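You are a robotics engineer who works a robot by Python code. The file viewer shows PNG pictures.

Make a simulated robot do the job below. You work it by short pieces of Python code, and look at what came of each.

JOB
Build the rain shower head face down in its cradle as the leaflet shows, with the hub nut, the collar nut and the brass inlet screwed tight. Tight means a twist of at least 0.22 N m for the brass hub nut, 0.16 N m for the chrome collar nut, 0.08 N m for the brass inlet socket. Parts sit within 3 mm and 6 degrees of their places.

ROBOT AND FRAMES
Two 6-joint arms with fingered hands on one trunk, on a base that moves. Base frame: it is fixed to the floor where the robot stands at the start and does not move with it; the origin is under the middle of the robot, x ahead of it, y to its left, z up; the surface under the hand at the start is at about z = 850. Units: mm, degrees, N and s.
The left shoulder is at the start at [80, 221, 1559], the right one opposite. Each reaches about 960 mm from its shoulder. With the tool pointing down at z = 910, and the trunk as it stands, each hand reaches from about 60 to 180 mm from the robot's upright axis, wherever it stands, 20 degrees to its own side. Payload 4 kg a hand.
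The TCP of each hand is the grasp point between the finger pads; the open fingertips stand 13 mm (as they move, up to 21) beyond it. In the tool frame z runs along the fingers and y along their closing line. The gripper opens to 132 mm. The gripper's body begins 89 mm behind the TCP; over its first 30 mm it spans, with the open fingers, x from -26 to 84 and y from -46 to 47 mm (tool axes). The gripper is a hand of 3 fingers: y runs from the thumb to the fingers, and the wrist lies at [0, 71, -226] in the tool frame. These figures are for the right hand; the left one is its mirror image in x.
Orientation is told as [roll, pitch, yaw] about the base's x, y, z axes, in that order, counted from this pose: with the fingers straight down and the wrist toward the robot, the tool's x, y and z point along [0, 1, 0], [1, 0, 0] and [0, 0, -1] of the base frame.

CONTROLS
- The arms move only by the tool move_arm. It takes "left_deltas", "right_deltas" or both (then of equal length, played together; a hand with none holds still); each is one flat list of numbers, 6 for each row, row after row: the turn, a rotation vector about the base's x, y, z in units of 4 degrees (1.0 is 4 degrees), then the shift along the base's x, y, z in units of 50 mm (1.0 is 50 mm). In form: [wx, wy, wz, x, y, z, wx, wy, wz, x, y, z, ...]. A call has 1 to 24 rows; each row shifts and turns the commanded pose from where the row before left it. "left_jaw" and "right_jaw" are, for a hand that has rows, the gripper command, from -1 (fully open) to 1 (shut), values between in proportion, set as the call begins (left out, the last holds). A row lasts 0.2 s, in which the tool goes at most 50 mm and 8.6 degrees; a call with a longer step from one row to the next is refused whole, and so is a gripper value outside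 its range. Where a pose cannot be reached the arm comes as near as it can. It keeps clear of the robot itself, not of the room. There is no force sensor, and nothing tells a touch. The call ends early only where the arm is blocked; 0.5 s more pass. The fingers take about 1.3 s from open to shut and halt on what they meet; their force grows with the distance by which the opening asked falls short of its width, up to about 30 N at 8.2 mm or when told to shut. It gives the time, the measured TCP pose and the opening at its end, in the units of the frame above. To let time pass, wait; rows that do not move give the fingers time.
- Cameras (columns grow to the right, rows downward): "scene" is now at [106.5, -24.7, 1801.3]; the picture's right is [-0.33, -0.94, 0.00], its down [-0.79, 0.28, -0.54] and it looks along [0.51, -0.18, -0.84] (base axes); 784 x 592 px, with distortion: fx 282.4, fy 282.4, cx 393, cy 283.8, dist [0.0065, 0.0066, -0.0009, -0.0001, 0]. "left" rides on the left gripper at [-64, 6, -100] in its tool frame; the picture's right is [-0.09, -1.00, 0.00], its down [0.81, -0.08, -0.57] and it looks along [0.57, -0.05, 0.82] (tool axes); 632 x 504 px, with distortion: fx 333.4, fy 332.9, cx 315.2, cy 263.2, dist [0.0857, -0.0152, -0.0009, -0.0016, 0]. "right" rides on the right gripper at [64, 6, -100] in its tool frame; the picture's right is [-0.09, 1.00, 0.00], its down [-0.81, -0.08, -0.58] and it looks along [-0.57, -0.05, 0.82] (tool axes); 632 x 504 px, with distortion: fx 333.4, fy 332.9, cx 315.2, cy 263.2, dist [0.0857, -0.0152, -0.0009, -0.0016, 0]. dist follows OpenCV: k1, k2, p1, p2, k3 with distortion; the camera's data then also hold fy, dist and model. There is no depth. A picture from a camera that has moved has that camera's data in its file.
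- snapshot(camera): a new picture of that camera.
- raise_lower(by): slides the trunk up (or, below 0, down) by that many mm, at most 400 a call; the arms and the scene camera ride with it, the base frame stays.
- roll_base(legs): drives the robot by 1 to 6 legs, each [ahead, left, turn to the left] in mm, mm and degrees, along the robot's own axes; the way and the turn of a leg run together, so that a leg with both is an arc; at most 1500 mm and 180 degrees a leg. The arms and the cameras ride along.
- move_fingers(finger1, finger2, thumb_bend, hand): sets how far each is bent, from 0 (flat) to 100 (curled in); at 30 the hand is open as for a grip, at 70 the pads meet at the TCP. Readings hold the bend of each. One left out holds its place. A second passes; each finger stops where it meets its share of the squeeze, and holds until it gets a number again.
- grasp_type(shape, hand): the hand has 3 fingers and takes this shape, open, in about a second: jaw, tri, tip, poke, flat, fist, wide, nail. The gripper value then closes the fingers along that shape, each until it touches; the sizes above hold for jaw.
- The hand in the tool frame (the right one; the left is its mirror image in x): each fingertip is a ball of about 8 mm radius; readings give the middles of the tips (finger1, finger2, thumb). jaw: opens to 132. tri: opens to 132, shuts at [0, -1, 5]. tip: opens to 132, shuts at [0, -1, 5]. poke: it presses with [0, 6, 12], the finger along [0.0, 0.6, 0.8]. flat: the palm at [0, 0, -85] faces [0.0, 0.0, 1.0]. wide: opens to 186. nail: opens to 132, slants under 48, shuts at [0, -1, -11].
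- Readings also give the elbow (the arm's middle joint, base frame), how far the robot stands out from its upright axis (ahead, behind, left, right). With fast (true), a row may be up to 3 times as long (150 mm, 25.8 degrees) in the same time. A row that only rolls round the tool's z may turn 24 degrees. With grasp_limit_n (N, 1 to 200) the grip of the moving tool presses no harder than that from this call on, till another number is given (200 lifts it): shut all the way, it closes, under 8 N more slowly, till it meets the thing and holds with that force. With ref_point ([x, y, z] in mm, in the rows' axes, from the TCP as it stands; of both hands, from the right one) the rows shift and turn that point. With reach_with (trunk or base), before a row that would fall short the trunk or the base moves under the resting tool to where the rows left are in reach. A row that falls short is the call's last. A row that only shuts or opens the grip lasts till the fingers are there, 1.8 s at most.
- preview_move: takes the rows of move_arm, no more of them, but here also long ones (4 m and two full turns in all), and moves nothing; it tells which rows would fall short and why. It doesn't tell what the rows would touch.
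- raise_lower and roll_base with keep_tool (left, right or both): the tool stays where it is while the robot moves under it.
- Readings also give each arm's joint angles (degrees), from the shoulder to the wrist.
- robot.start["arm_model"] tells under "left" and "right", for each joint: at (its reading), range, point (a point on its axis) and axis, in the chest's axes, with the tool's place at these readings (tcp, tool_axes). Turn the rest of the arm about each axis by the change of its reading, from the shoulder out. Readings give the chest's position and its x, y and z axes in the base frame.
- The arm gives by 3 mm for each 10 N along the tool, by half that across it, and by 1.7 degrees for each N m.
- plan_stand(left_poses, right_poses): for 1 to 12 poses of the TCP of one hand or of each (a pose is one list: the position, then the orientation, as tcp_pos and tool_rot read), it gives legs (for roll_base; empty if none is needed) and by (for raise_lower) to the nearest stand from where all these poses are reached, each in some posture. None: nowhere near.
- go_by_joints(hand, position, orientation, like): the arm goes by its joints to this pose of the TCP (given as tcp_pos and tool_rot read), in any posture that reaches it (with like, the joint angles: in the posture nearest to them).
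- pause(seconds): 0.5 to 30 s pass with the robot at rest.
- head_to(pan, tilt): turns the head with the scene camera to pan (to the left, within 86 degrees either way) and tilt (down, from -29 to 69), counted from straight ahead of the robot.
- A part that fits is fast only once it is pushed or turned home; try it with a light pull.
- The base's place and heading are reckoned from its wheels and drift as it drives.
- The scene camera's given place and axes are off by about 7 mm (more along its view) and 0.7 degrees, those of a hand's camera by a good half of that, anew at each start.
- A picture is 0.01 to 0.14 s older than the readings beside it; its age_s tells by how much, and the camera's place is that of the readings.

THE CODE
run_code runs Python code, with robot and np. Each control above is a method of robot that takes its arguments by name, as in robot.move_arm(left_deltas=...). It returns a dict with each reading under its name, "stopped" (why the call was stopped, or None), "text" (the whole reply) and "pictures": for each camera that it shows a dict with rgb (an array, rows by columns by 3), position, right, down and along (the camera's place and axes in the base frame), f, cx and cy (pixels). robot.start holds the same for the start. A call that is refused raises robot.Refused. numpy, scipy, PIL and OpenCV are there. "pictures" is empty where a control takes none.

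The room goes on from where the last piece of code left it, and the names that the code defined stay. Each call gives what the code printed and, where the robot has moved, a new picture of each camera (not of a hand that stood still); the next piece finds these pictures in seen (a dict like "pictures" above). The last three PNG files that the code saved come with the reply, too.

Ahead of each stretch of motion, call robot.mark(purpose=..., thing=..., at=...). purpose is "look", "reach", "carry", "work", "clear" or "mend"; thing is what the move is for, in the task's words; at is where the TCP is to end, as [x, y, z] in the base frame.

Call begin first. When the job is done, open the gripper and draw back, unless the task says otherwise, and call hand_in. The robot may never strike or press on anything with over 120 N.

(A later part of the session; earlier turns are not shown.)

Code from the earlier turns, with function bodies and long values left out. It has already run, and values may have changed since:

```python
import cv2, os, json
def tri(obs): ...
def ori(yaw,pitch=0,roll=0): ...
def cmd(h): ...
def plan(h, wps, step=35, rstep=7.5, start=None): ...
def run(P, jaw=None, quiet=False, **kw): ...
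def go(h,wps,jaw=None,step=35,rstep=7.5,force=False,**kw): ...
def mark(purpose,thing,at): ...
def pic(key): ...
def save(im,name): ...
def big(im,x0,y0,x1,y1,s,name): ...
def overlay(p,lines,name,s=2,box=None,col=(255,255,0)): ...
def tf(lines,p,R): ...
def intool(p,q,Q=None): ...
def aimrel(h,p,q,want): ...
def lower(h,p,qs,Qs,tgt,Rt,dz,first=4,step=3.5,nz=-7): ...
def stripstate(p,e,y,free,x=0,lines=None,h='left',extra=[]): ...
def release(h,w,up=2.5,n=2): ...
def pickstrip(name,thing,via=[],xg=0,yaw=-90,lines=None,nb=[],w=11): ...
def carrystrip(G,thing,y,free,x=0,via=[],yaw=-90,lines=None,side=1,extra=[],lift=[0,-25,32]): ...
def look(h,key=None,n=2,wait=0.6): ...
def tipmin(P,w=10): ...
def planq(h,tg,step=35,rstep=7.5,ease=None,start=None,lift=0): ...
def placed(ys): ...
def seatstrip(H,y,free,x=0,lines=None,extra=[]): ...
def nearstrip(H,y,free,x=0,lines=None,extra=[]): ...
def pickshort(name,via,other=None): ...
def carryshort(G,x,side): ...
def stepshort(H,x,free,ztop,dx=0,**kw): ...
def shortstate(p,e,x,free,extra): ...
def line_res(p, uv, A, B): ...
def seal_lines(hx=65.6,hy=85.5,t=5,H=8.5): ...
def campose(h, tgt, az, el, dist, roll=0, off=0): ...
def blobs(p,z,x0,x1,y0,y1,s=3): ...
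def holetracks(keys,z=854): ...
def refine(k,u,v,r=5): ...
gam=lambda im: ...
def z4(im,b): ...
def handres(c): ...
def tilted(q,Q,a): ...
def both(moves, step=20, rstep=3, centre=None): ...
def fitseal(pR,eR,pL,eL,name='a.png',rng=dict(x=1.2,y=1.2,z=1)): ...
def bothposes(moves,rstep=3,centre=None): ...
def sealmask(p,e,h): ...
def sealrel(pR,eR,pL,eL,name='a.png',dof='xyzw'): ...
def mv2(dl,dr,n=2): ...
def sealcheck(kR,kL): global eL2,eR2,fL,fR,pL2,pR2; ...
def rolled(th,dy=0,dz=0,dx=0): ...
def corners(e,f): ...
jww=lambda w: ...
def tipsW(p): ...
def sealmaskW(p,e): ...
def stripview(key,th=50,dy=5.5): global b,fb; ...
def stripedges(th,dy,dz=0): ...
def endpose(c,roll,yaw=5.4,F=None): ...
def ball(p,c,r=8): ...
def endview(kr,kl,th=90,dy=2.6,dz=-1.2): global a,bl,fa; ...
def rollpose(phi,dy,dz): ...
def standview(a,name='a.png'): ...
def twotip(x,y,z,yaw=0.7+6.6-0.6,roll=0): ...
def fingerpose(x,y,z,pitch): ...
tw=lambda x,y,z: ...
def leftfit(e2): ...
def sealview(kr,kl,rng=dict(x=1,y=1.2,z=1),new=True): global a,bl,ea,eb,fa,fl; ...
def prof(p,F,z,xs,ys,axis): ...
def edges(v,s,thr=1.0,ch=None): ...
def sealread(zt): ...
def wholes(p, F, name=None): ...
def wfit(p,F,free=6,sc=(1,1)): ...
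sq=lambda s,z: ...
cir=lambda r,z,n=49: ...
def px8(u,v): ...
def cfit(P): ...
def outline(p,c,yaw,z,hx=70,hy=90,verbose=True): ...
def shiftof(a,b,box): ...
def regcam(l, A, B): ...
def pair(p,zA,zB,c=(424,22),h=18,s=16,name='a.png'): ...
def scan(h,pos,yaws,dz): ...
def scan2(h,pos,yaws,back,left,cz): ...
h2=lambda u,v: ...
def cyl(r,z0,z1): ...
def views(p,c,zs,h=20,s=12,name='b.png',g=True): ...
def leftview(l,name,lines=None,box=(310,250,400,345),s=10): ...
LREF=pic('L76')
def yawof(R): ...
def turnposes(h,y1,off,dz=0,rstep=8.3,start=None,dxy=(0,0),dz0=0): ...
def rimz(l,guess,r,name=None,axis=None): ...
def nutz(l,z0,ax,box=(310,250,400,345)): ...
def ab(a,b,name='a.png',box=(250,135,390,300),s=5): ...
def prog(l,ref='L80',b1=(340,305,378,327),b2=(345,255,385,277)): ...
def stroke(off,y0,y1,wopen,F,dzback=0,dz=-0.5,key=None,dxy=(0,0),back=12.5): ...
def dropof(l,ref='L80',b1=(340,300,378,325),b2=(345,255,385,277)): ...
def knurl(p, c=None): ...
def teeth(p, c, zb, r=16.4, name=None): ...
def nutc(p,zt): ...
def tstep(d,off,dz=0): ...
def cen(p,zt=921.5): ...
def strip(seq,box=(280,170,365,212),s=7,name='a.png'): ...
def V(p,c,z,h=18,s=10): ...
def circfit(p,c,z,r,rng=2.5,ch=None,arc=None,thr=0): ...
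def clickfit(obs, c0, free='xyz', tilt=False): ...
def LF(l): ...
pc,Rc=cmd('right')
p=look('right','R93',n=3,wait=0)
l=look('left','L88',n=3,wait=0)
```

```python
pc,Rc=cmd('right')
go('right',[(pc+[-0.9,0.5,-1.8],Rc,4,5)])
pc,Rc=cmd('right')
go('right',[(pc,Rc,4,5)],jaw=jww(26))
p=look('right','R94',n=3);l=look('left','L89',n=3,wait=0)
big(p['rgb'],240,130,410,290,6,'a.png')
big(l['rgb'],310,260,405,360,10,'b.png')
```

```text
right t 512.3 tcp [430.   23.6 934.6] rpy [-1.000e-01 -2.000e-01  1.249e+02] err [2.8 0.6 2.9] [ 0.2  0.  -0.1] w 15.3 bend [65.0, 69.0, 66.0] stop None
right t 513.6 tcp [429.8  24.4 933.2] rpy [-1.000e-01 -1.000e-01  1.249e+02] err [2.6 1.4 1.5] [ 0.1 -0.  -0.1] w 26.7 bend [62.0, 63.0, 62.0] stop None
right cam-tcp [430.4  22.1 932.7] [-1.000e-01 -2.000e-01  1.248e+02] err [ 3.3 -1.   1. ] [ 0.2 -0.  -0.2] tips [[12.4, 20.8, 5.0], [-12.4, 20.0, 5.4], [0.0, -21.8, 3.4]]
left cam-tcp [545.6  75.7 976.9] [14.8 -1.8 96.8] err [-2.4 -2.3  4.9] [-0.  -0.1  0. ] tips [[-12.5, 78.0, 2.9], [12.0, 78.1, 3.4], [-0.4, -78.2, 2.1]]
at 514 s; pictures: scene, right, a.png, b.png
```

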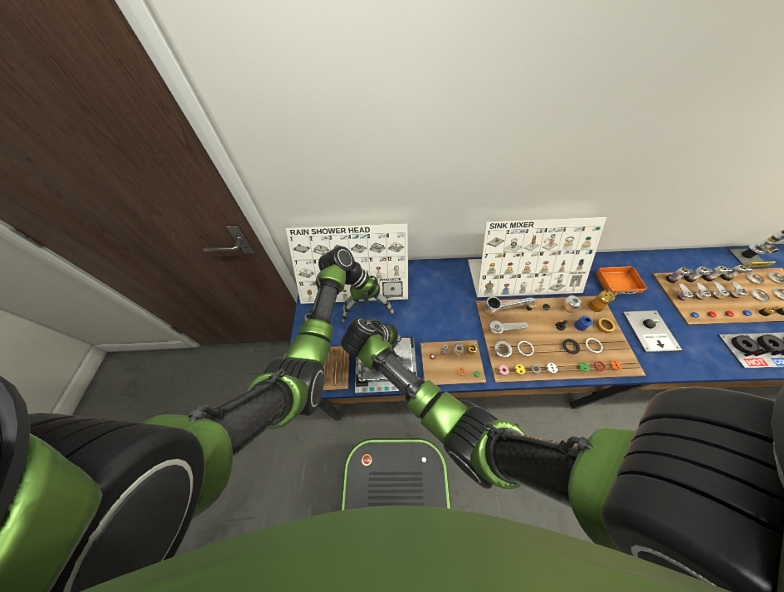

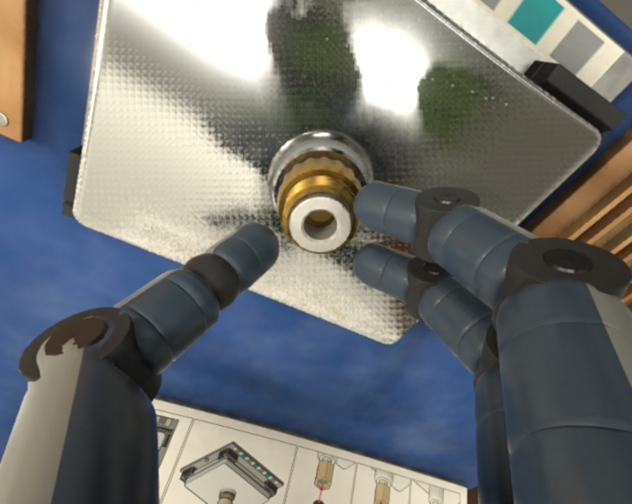

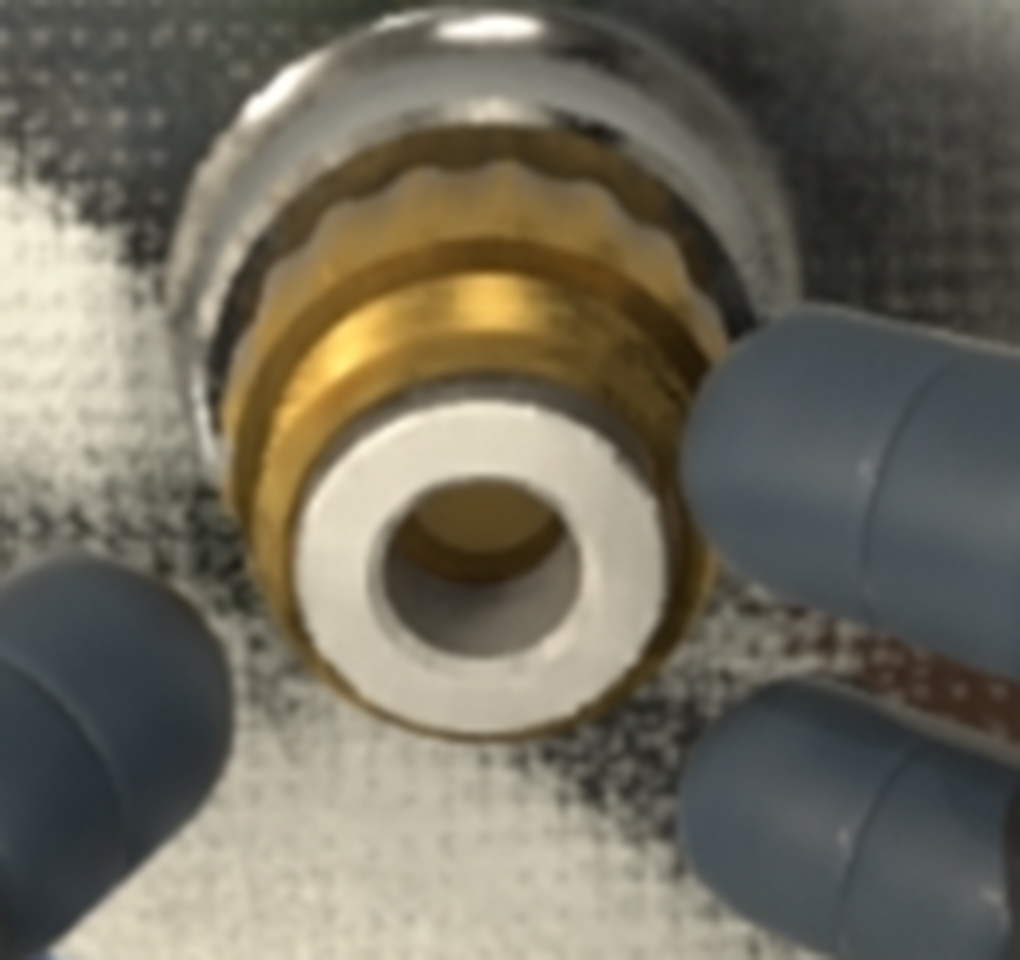

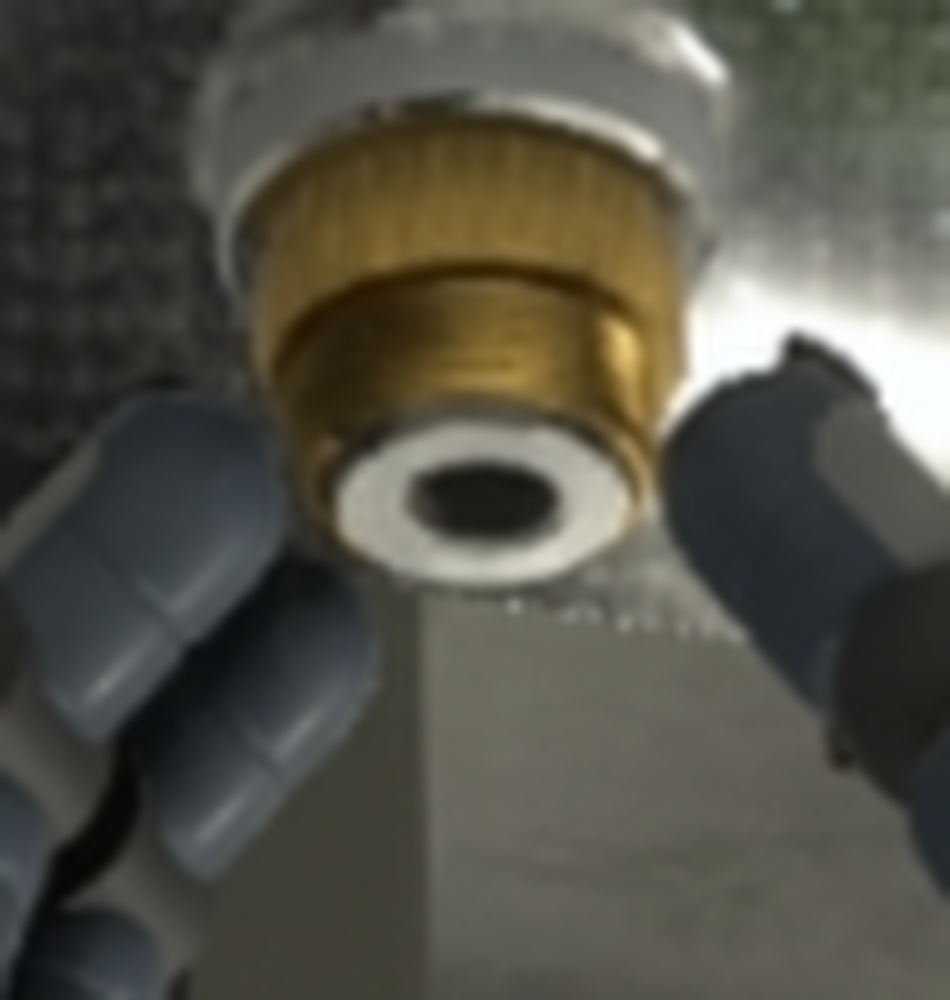

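```python
def prof_lines(P): return [cir(r,h) for r,h in P]
st=np.array([452.7,-180.3,0])
SM=[(7.2,908),(8,906.5),(8,895),(6.5,895),(6.5,882),(11.5,873),(10,857),(10,863)]
ims=[]
for k,box,s in [('R77',(165,300,285,465),6),('R76',(180,270,290,421),6.55),('L76',(555,245,632,351),9.35)]:
    q=pic(k);im=cv2.resize(np.ascontiguousarray(q['rgb'][box[1]:box[3],box[0]:box[2]]),None,fx=s,fy=s,interpolation=cv2.INTER_LANCZOS4);ims.append(im[:985])
save(np.hstack(ims),'a.png')
big(pic('L2')['rgb'],215,130,320,245,9,'b.png')
```

```text
at 514 s; pictures: b.png
```

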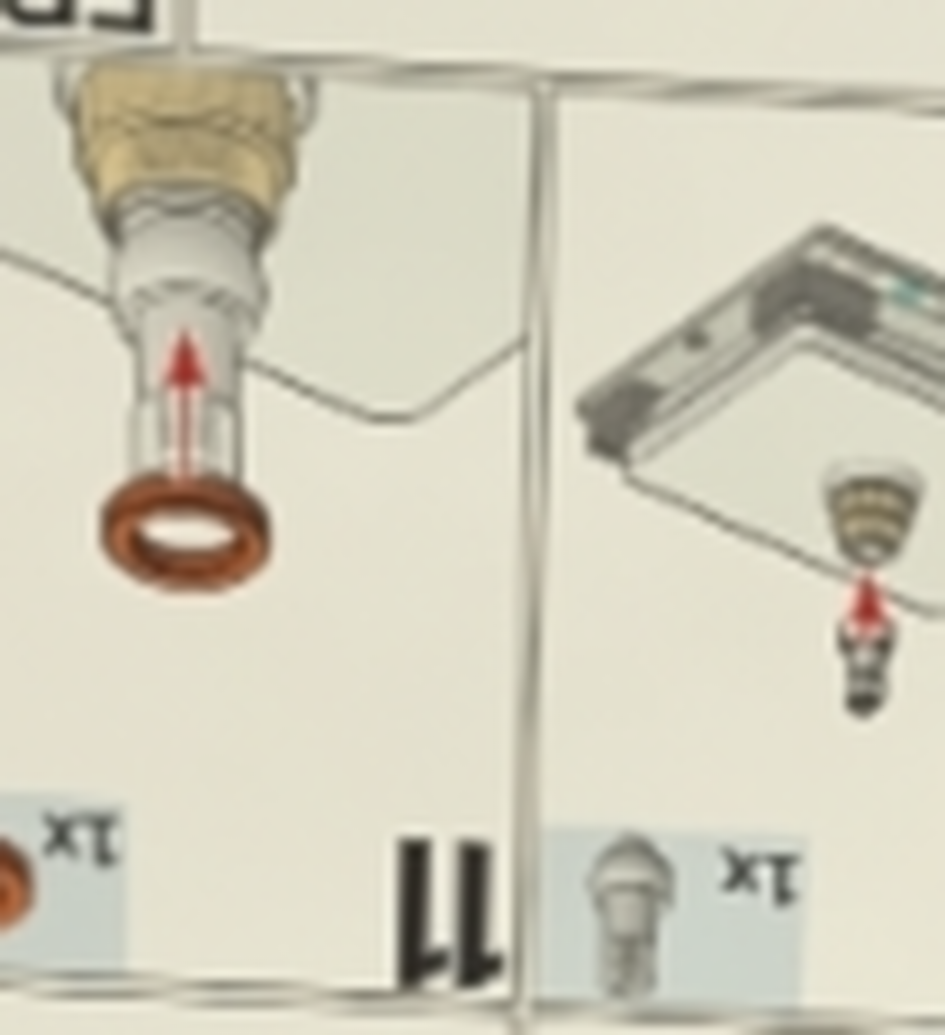

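```python
SM=[(7.2,908),(8,895),(6.5,882),(11.5,873),(10,857),(10,863)]
M=tf(prof_lines(SM),st,np.eye(3))
def both(q,box,s,M):
    return np.hstack([overlay(q,[],None,s=s,box=box),overlay(q,M,None,s=s,box=box)])
save(both(pic('R77'),(170,300,275,465),6,M),'d.png')
save(both(LREF,(565,245,632,335),9,M),'e.png')
```

```text
at 514 s; pictures: d.png, e.png
```

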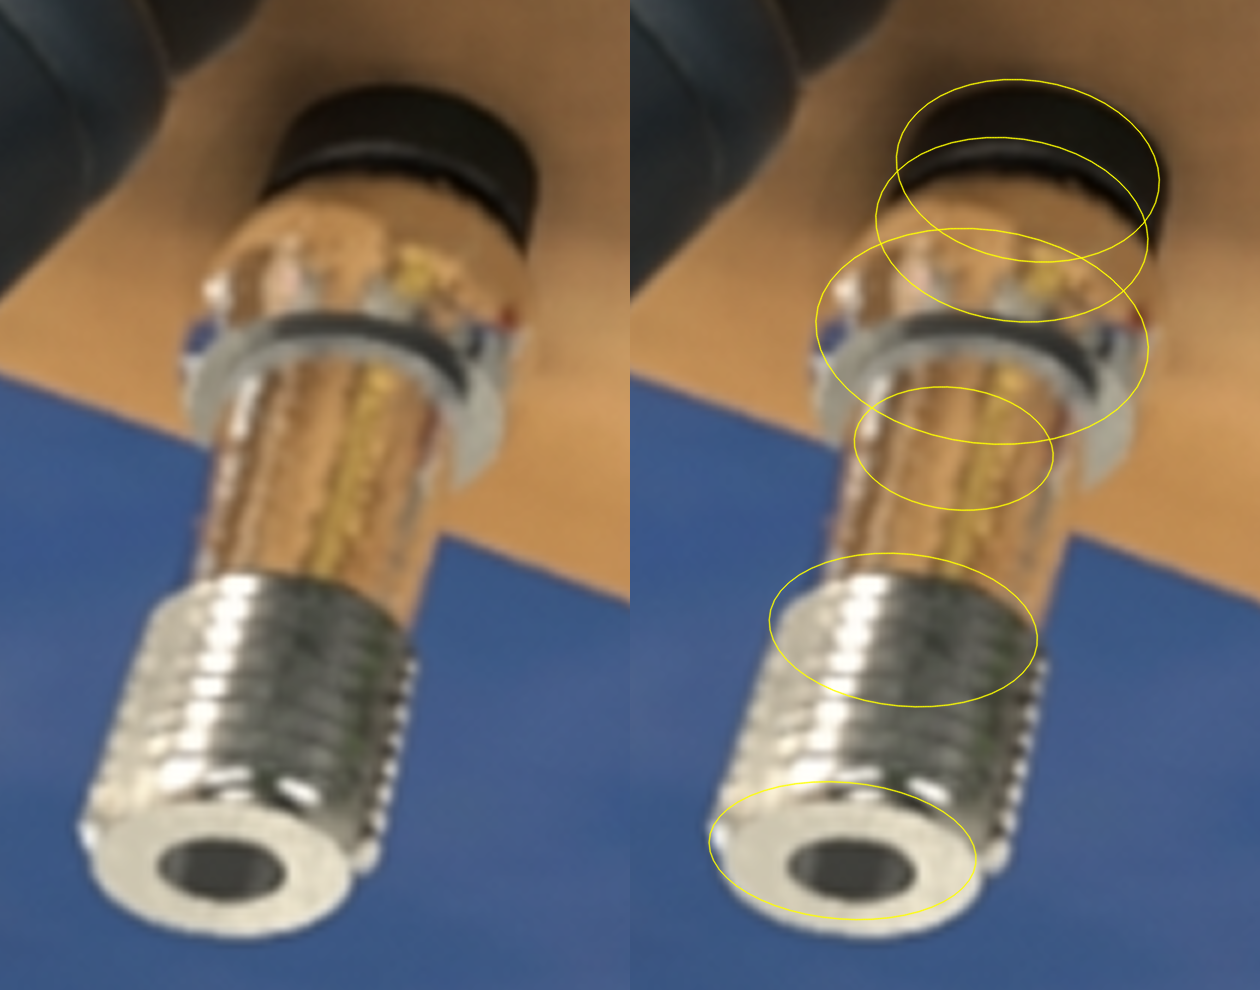

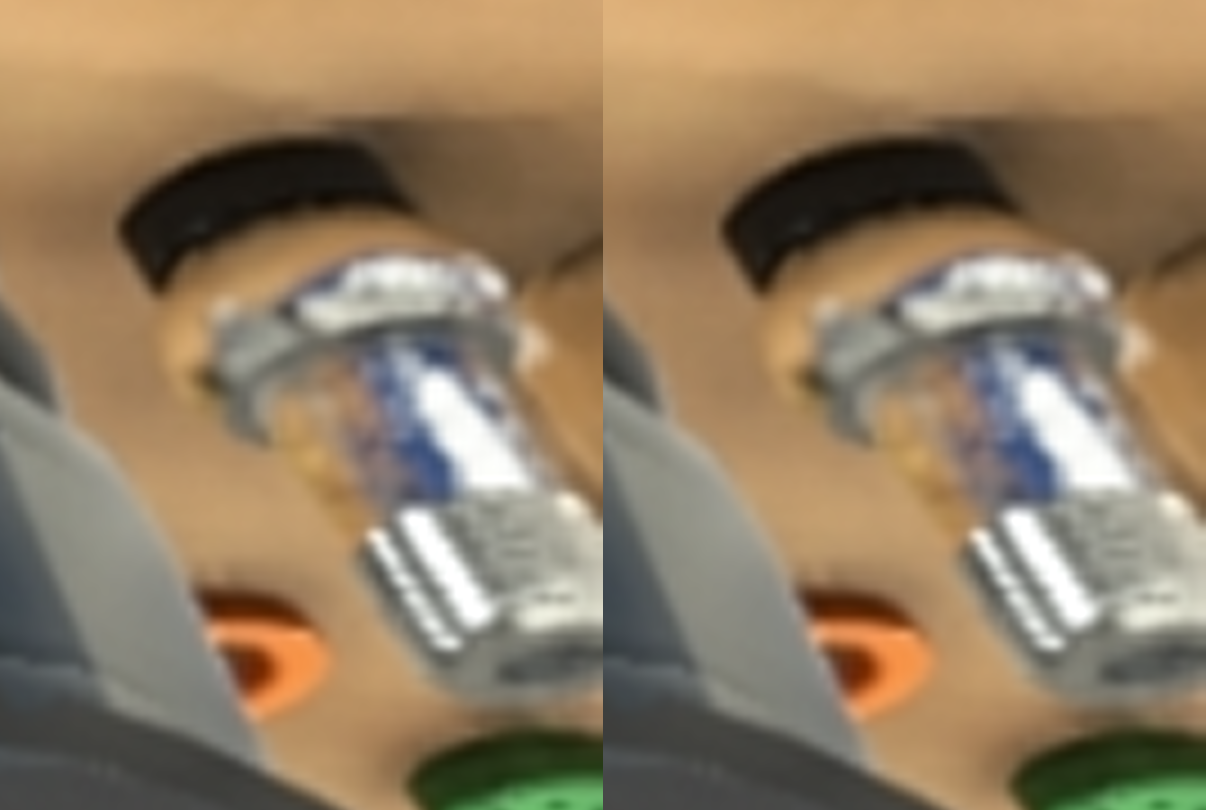

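```python
R=ori(125)
mark('clear','white seat bushing',[428,22,955])
pc,Rc=cmd('right')
P=plan('right',[(pc+[0,0,14],Rc,14,5)])
run({'right':P},quiet=True)
t=np.array([453.3,-179.5,0])-R@np.array([0,3,0])-[1.3,0,0];t[2]=927
mark('reach','chrome ball stem',[t[0],t[1],906])
go('right',[(np.array([432,-15,958.]),R,30,5),(np.array([448,-150,950.]),R,38,5),(t+[0,3,8],R,22,5),(t,R,10,5)],jaw=jww(27))
p=look('right','R95',n=3);l=look('left','L90',n=3,wait=0)
big(p['rgb'],220,110,430,300,5,'a.png')
views(p,(453,-180),[857,879,908.5],h=18,s=13,g=False)
```

```text
right t 517.1 tcp [ 458.2 -181.5  928.2] rpy [ -0.2  -0.2 124.9] err [4.5 0.4 1.2] [ 0.3 -0.  -0.1] w 27.0 bend [62.0, 63.0, 62.0] stop None
right cam-tcp [ 456.4 -182.4  928.6] [ -0.   -0.2 124.9] err [ 2.7 -0.4  1.6] [ 0.2  0.1 -0.1] tips [[12.4, 20.8, 5.0], [-12.4, 20.0, 5.4], [0.0, -21.8, 3.4]]
left cam-tcp [545.6  75.2 976.8] [14.8 -1.8 96.8] err [-2.4 -2.8  4.8] [ 0.  -0.1  0. ] tips [[-12.5, 78.0, 2.9], [12.0, 78.1, 3.4], [-0.4, -78.2, 2.1]]
at 518 s; pictures: scene, right, a.png, b.png
```

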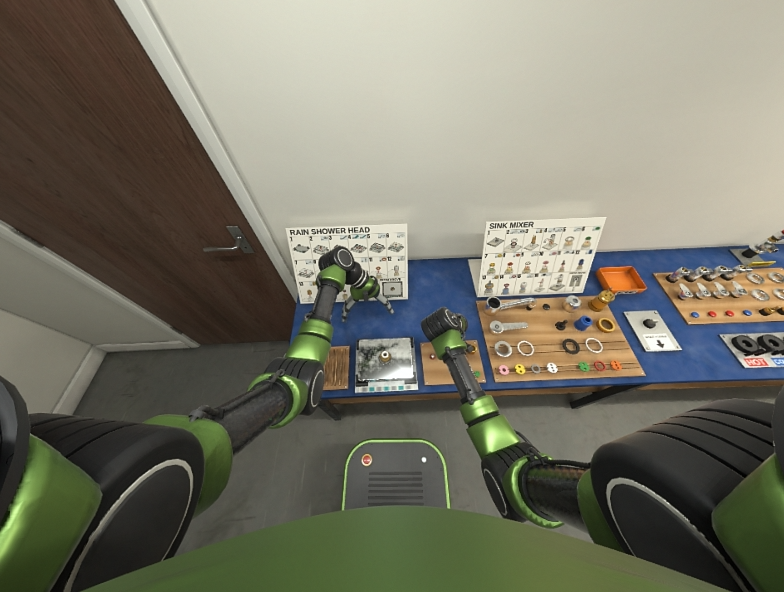

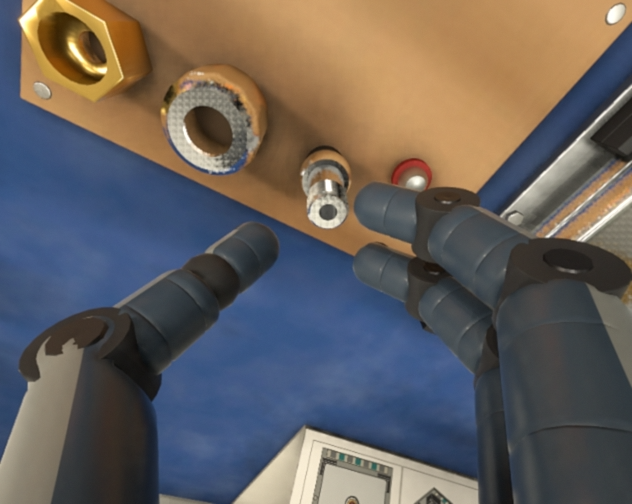

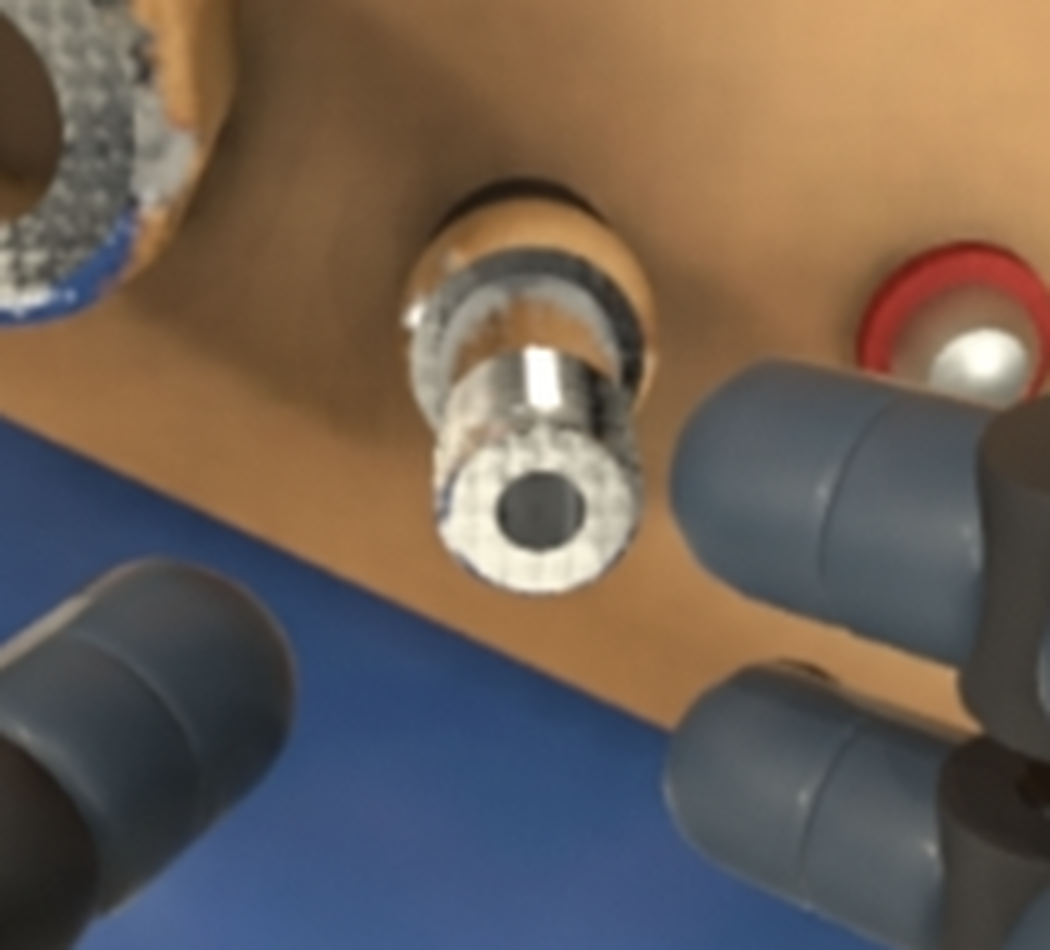

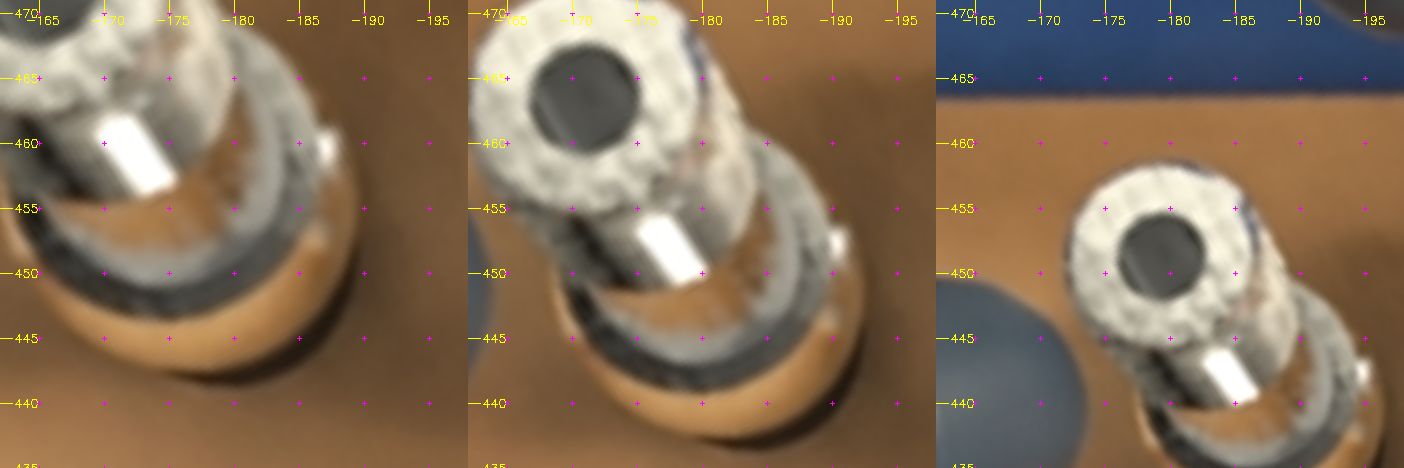

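```python
t=aimrel('right',p,np.array([451.3,-179.3,908.5]),[0,3.2,-2.0]);print(t)
pc,Rc=cmd('right')
go('right',[(np.array([t[0],t[1],pc[2]-5]),R,6,5),(t,R,8,5)])
p=look('right','R96',n=3)
c=circfit(p,(451.3,-179.3),908.5,3.3,rng=2.2);print(c,intool(p,c[0]))
big(p['rgb'],220,130,430,320,5,'a.png')
```

```text
[ 450.43204526 -181.47094369  904.86102512]
right t 519.1 tcp [ 452.9 -182.2  904.9] rpy [-1.000e-01 -1.000e-01  1.249e+02] err [ 2.5 -0.7  0. ] [ 0.1 -0.  -0.1] w 27.0 bend [62.0, 63.0, 62.0] stop None
right cam-tcp [ 452.5 -182.5  906.9] [-1.000e-01 -2.000e-01  1.248e+02] err [ 2.1 -1.   2. ] [ 0.2  0.  -0.2] tips [[12.4, 20.8, 5.0], [-12.4, 20.0, 5.4], [0.0, -21.8, 3.4]]
(array([ 451.83181305, -178.90762913,  908.5       ]), np.float64(6.91), 60) [-1.49667133  3.3047221  -1.59695246]
at 520 s; pictures: scene, right, a.png
```

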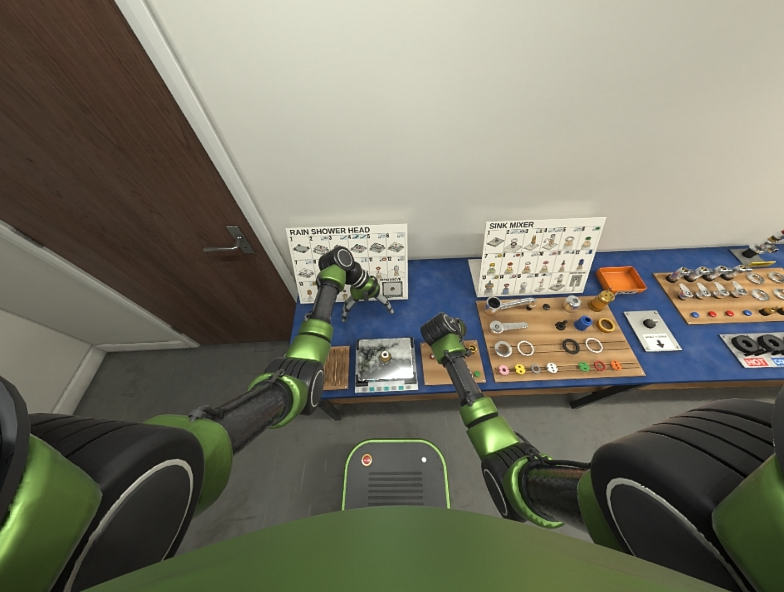

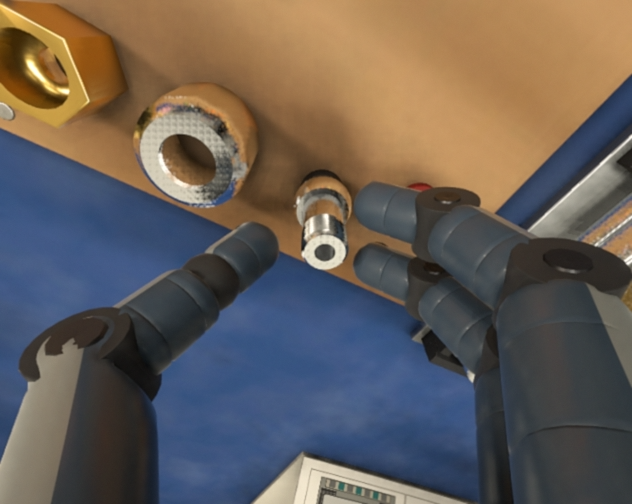

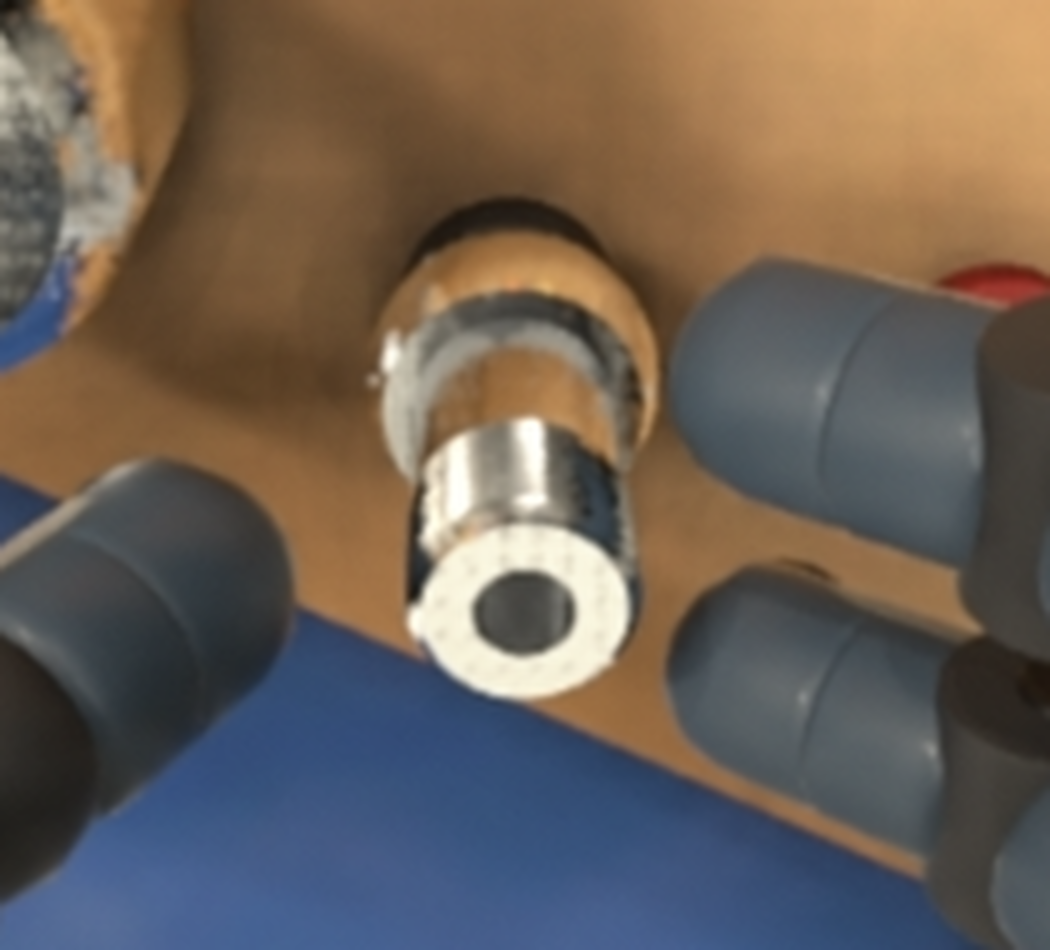

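```python
pc,Rc=cmd('right')
go('right',[(pc+Rc@np.array([-1.7,0.2,0]),Rc,6,5)])
p0_=look('right','R97',n=2,wait=0);c=circfit(p0_,(451.8,-179),908.5,3.3,rng=2.2);print(c,intool(p0_,c[0]))
pc,Rc=cmd('right')
go('right',[(pc,Rc,9,5)],jaw=1,grasp_limit_n=8)
p1=look('right','R98',n=2)
mark('carry','chrome ball stem',[427,23,970])
go('right',[(pc+[0,0,10],Rc,4,5),(pc+[0,0,22],Rc,8,5)])
p=look('right','R99',n=3);l=look('left','L91',n=3,wait=0)
ab(p1,p,box=(260,150,390,290),s=5.5)
big(l['rgb'],560,240,632,350,9,'b.png')
```

```text
right t 520.2 tcp [ 455.  -180.5  905.1] rpy [-1.000e-01 -1.000e-01  1.249e+02] err [ 3.3 -0.2  0.2] [ 0.1 -0.  -0.1] w 27.0 bend [62.0, 63.0, 62.0] stop None
right cam-tcp [ 454.9 -181.6  906.2] [-3.000e-01 -1.000e-01  1.249e+02] err [ 3.2 -1.3  1.3] [ 0.3 -0.1 -0.1] tips [[12.4, 20.8, 5.0], [-12.4, 20.0, 5.4], [0.0, -21.8, 3.4]]
(array([ 452.8494914 , -178.86771029,  908.5       ]), np.float64(6.91), 60) [ 0.08970439  3.38785519 -2.32549254]
right t 521.6 tcp [ 454.8 -180.6  905.1] rpy [-1.000e-01 -1.000e-01  1.249e+02] err [ 3.1 -0.2  0.2] [ 0.1 -0.  -0.1] w 9.5 bend [67.0, 70.0, 66.0] stop None
right cam-tcp [ 454.6 -181.8  906. ] [-2.000e-01 -1.000e-01  1.249e+02] err [ 2.9 -1.5  1.1] [ 0.3 -0.1 -0.1] tips [[11.3, 12.5, 4.8], [-11.8, 7.0, 4.2], [-0.3, -12.6, 4.0]]
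right t 523.8 tcp [ 455.6 -180.3  926.7] rpy [-2.000e-01 -1.000e-01  1.249e+02] err [ 3.9 -0.  -0.2] [ 0.2 -0.1 -0.1] w 8.0 bend [68.0, 70.0, 67.0] stop None
right cam-tcp [ 455.1 -180.9  926.7] [-1.000e-01 -2.000e-01  1.248e+02] err [ 3.4 -0.6 -0.2] [ 0.2  0.  -0.2] tips [[11.3, 12.5, 4.8], [-11.8, 7.0, 4.2], [0.4, -12.0, 3.0]]
left cam-tcp [545.7  75.3 976.9] [14.8 -1.8 96.8] err [-2.3 -2.7  4.9] [ 0.  -0.1  0. ] tips [[-12.5, 78.0, 2.9], [12.0, 78.1, 3.4], [-0.4, -78.2, 2.1]]
at 524 s; pictures: scene, right, a.png, b.png
```

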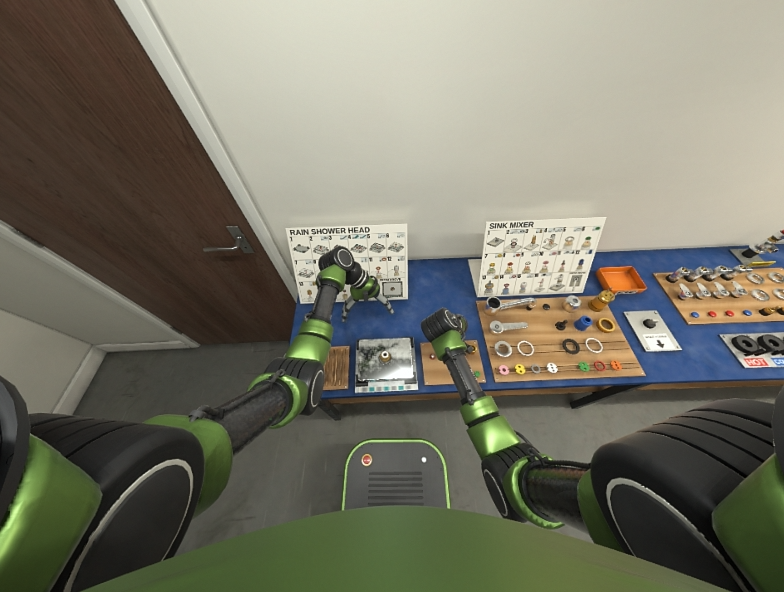

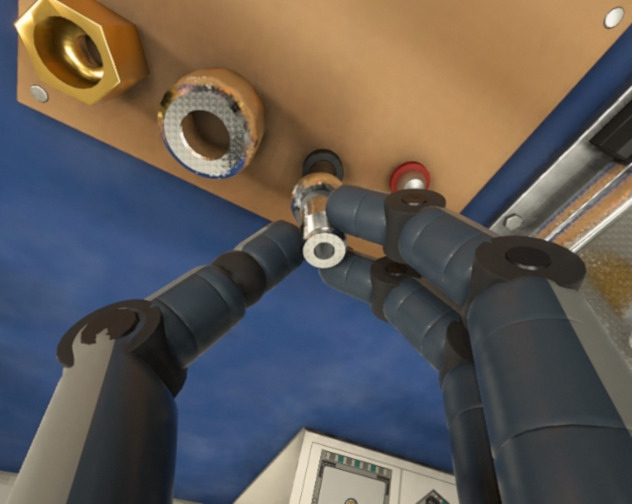

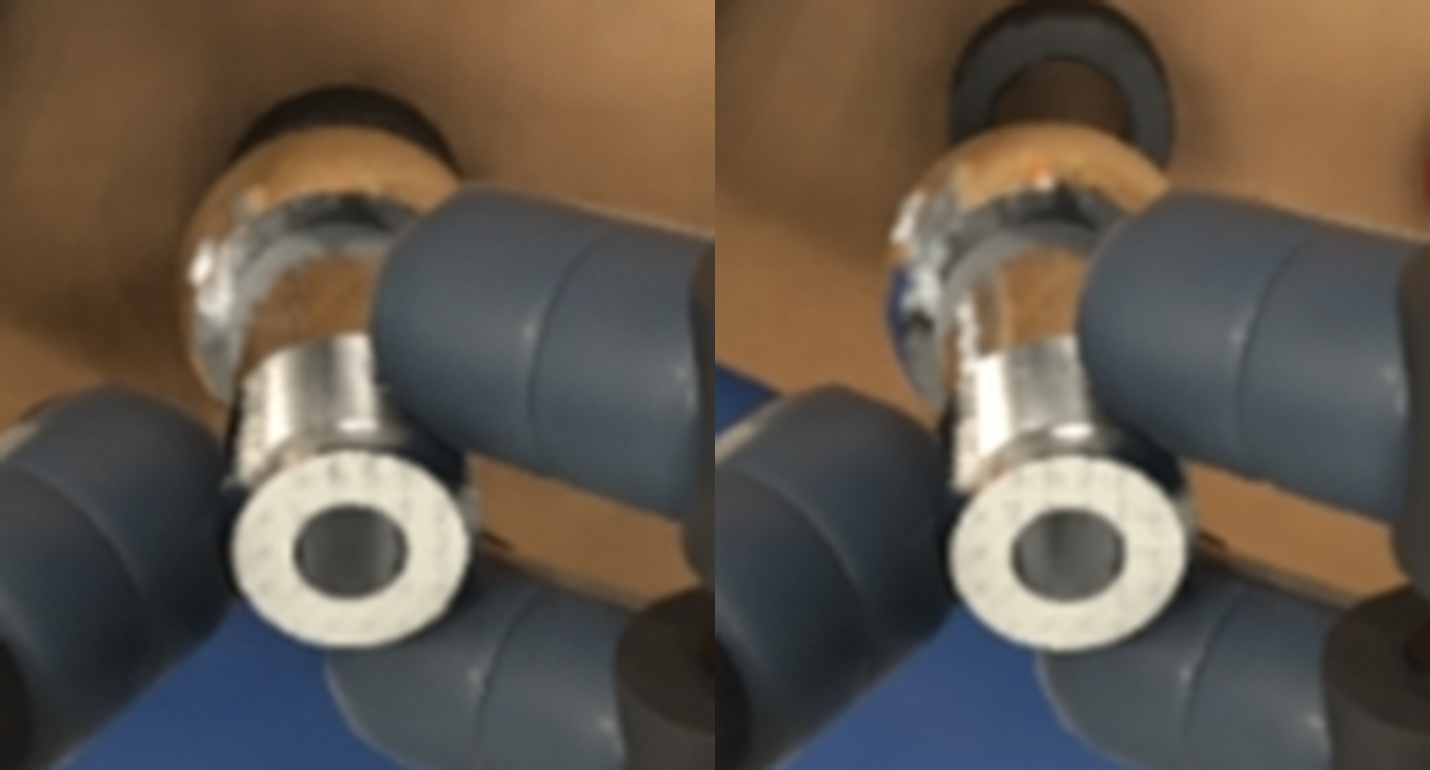

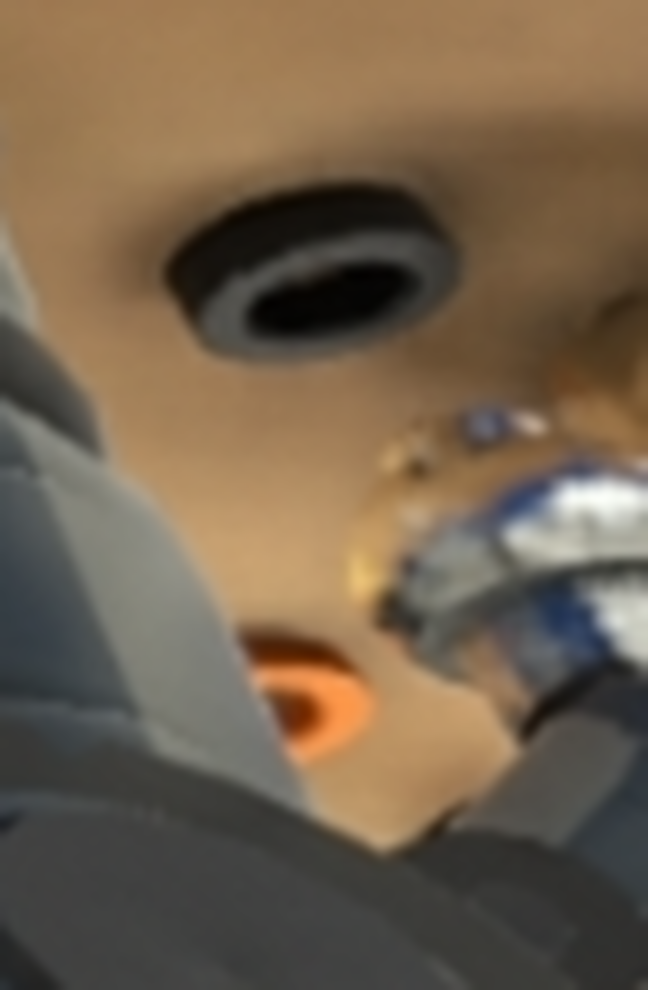

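```python
off=np.array([0.4,2.2]);Rf=ori(125)
tg=np.array([427,23.5,0])-Rf@np.array([off[0],off[1],0])-[2,0,0];tg[2]=977
go('right',[(np.array([449,-170,962.]),Rf,20,5),(np.array([443,-120,985.]),Rf,30,5),(np.array([430,-10,990.]),Rf,35,5),(tg+[0,-5,7],Rf,20,5),(tg,Rf,6,5)])
p=look('right','R100',n=3);l=look('left','L92',n=3,wait=0)
print(shiftof(pic('R99'),p,(303,232,347,268)))
big(p['rgb'],250,110,400,280,6,'a.png')
big(l['rgb'],305,275,415,405,8,'b.png')
```

```text
right t 527.1 tcp [429.1  23.6 976.6] rpy [-1.000e-01 -1.000e-01  1.249e+02] err [ 2.5  1.6 -0.4] [ 0.1 -0.  -0.1] w 7.9 bend [68.0, 70.0, 67.0] stop None
right cam-tcp [428.4  21.4 976.8] [ 0.000e+00 -1.000e-01  1.248e+02] err [ 1.9 -0.5 -0.2] [ 0.1  0.1 -0.2] tips [[11.6, 11.6, 4.4], [-11.8, 7.0, 4.2], [0.4, -12.0, 3.0]]
left cam-tcp [545.7  75.8 976.8] [14.8 -1.8 96.8] err [-2.3 -2.2  4.8] [-0.  -0.1  0. ] tips [[-12.5, 78.0, 2.9], [12.0, 78.1, 3.4], [-0.4, -78.2, 2.1]]
(array([-1.39,  0.17], dtype=float32), 0.631)
at 528 s; pictures: scene, right, a.png, b.png
```

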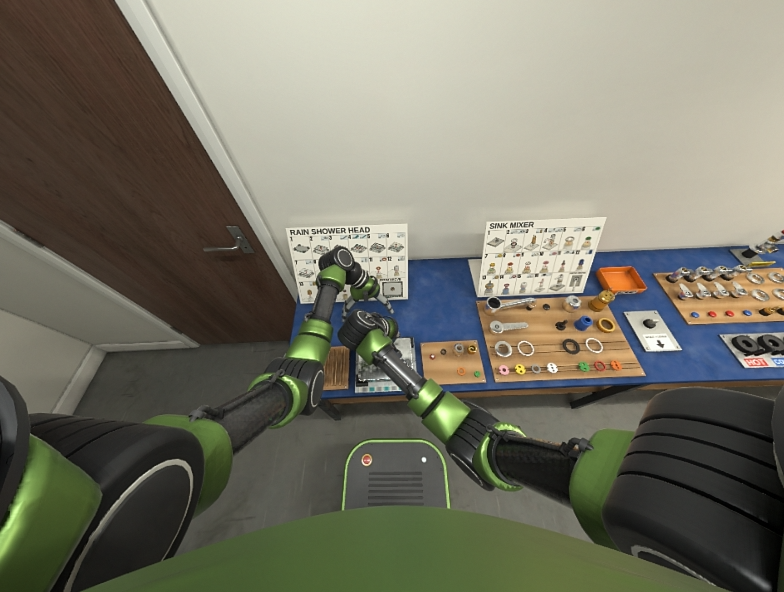

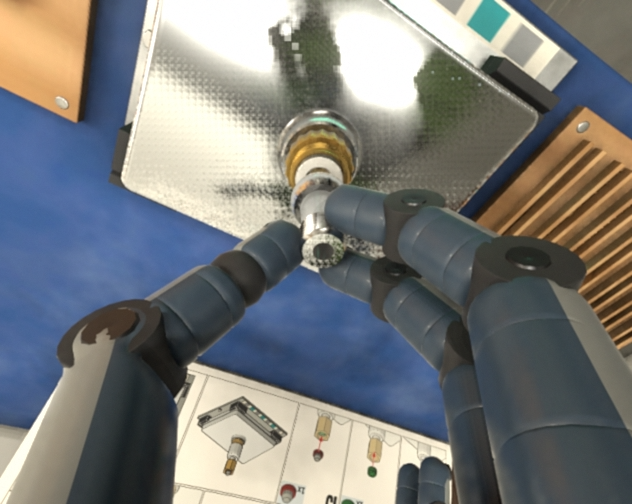

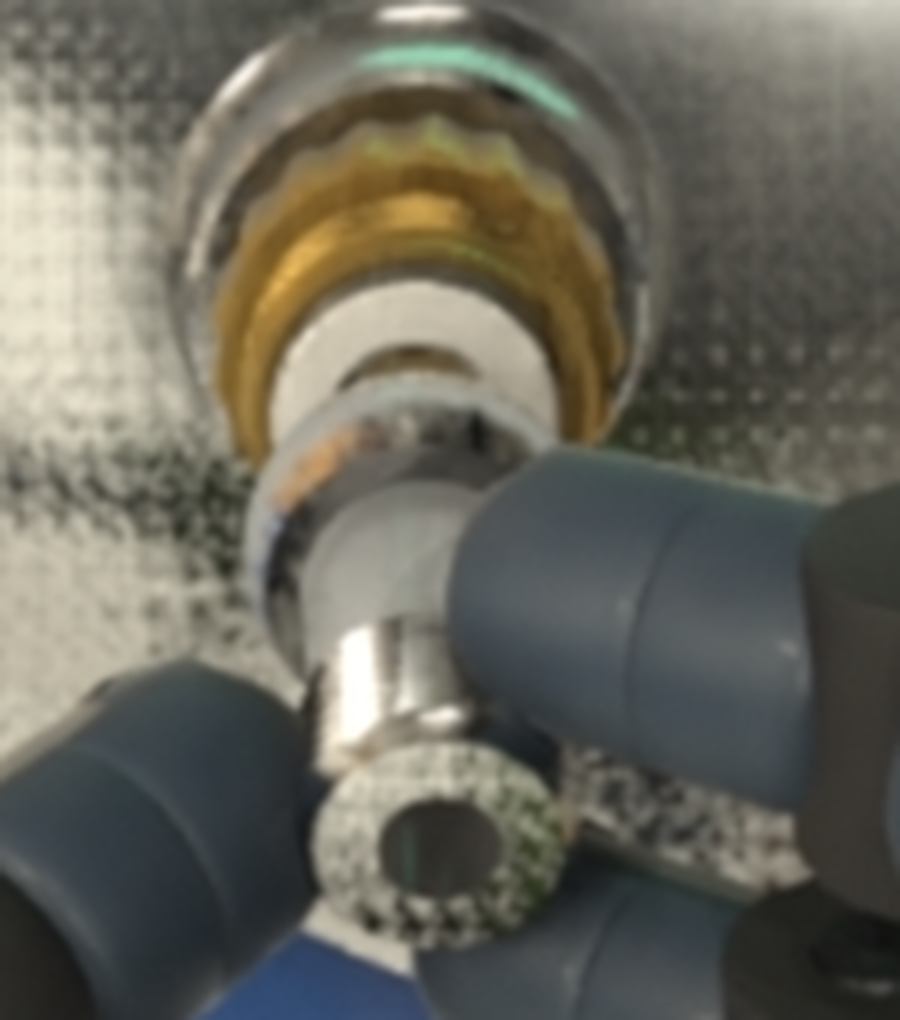

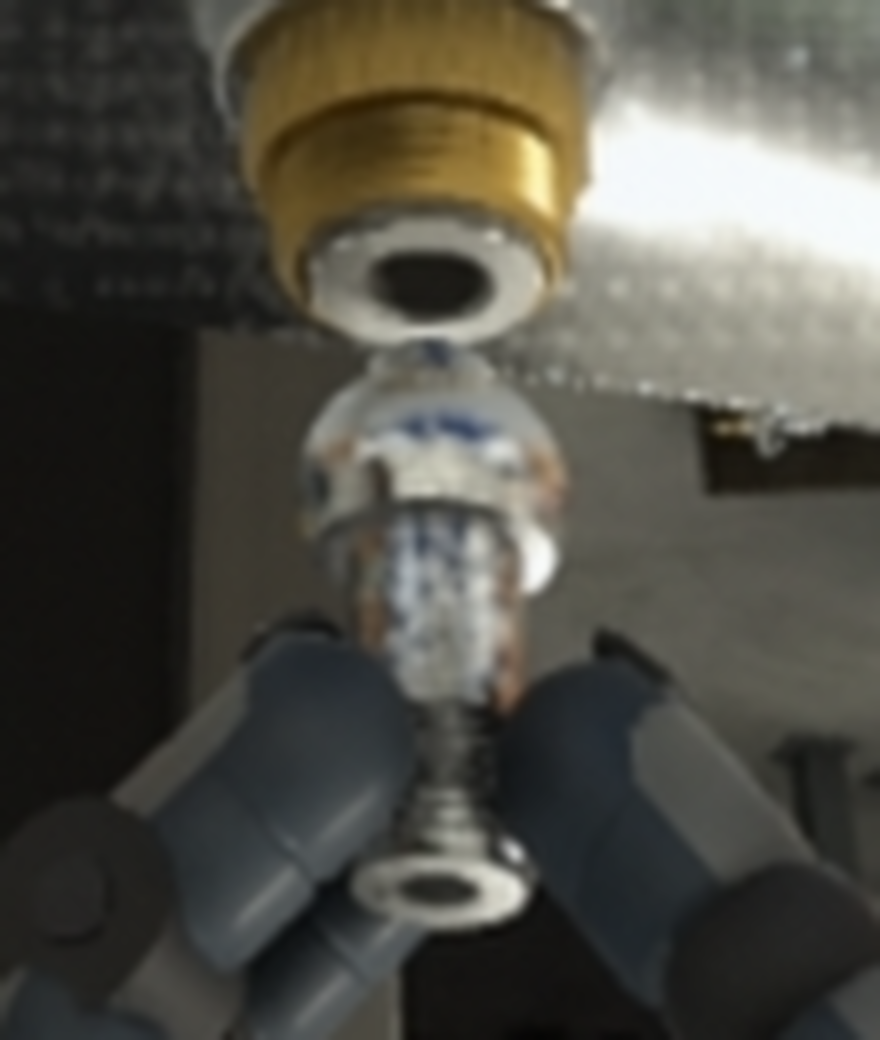

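```python
def T2(p,BR,a,l,BL,b):
    f=lambda B,q:(B[0]+(q[0]+.5)/B[2]-.5,B[1]+(q[1]+.5)/B[2]-.5)
    X,r=tri([(p,*f(BR,a)),(l,*f(BL,b))]);return X,np.round(r,1).tolist()
BR=(250,110,6);BL=(305,275,8);lf=LF(l)
Xs=T2(p,BR,(415,419),lf,BL,(428,283));Xb=T2(p,BR,(400,525),lf,BL,(434,490));Xt=T2(p,BR,(441,848),lf,BL,(440,888))
print(Xs,Xb,Xt,Xb[0]-Xs[0],Xt[0]-Xb[0],sep='\n')
M=[cir(11.15,0)+Xs[0],cir(6.2,0)+Xs[0],cir(7.2,0)+Xt[0]]
d=(Xt[0]-Xb[0]);d/=np.linalg.norm(d);M+=[cir(5.5,0)+Xt[0]-51.5*d]
overlay(p,M+[ball(p,Xb[0],11.5)],'a.png',s=6,box=(250,110,400,280));_=overlay(lf,M+[ball(lf,Xb[0],11.5)],'b.png',s=8,box=(305,275,415,405))
```

```text
(array([425.0859196 ,  22.20415379, 922.40210211]), [[0.3, 0.0], [0.2, -0.0]])
(array([424.84653857,  21.44589139, 943.77024439]), [[2.1, 0.4], [1.2, -0.1]])
(array([426.65315934,  23.72057371, 980.08980712]), [[-0.1, -0.0], [-0.1, 0.0]])
[-0.23938103 -0.75826241 21.36814228]
[ 1.80662077  2.27468232 36.31956273]
at 528 s; pictures: a.png, b.png
```

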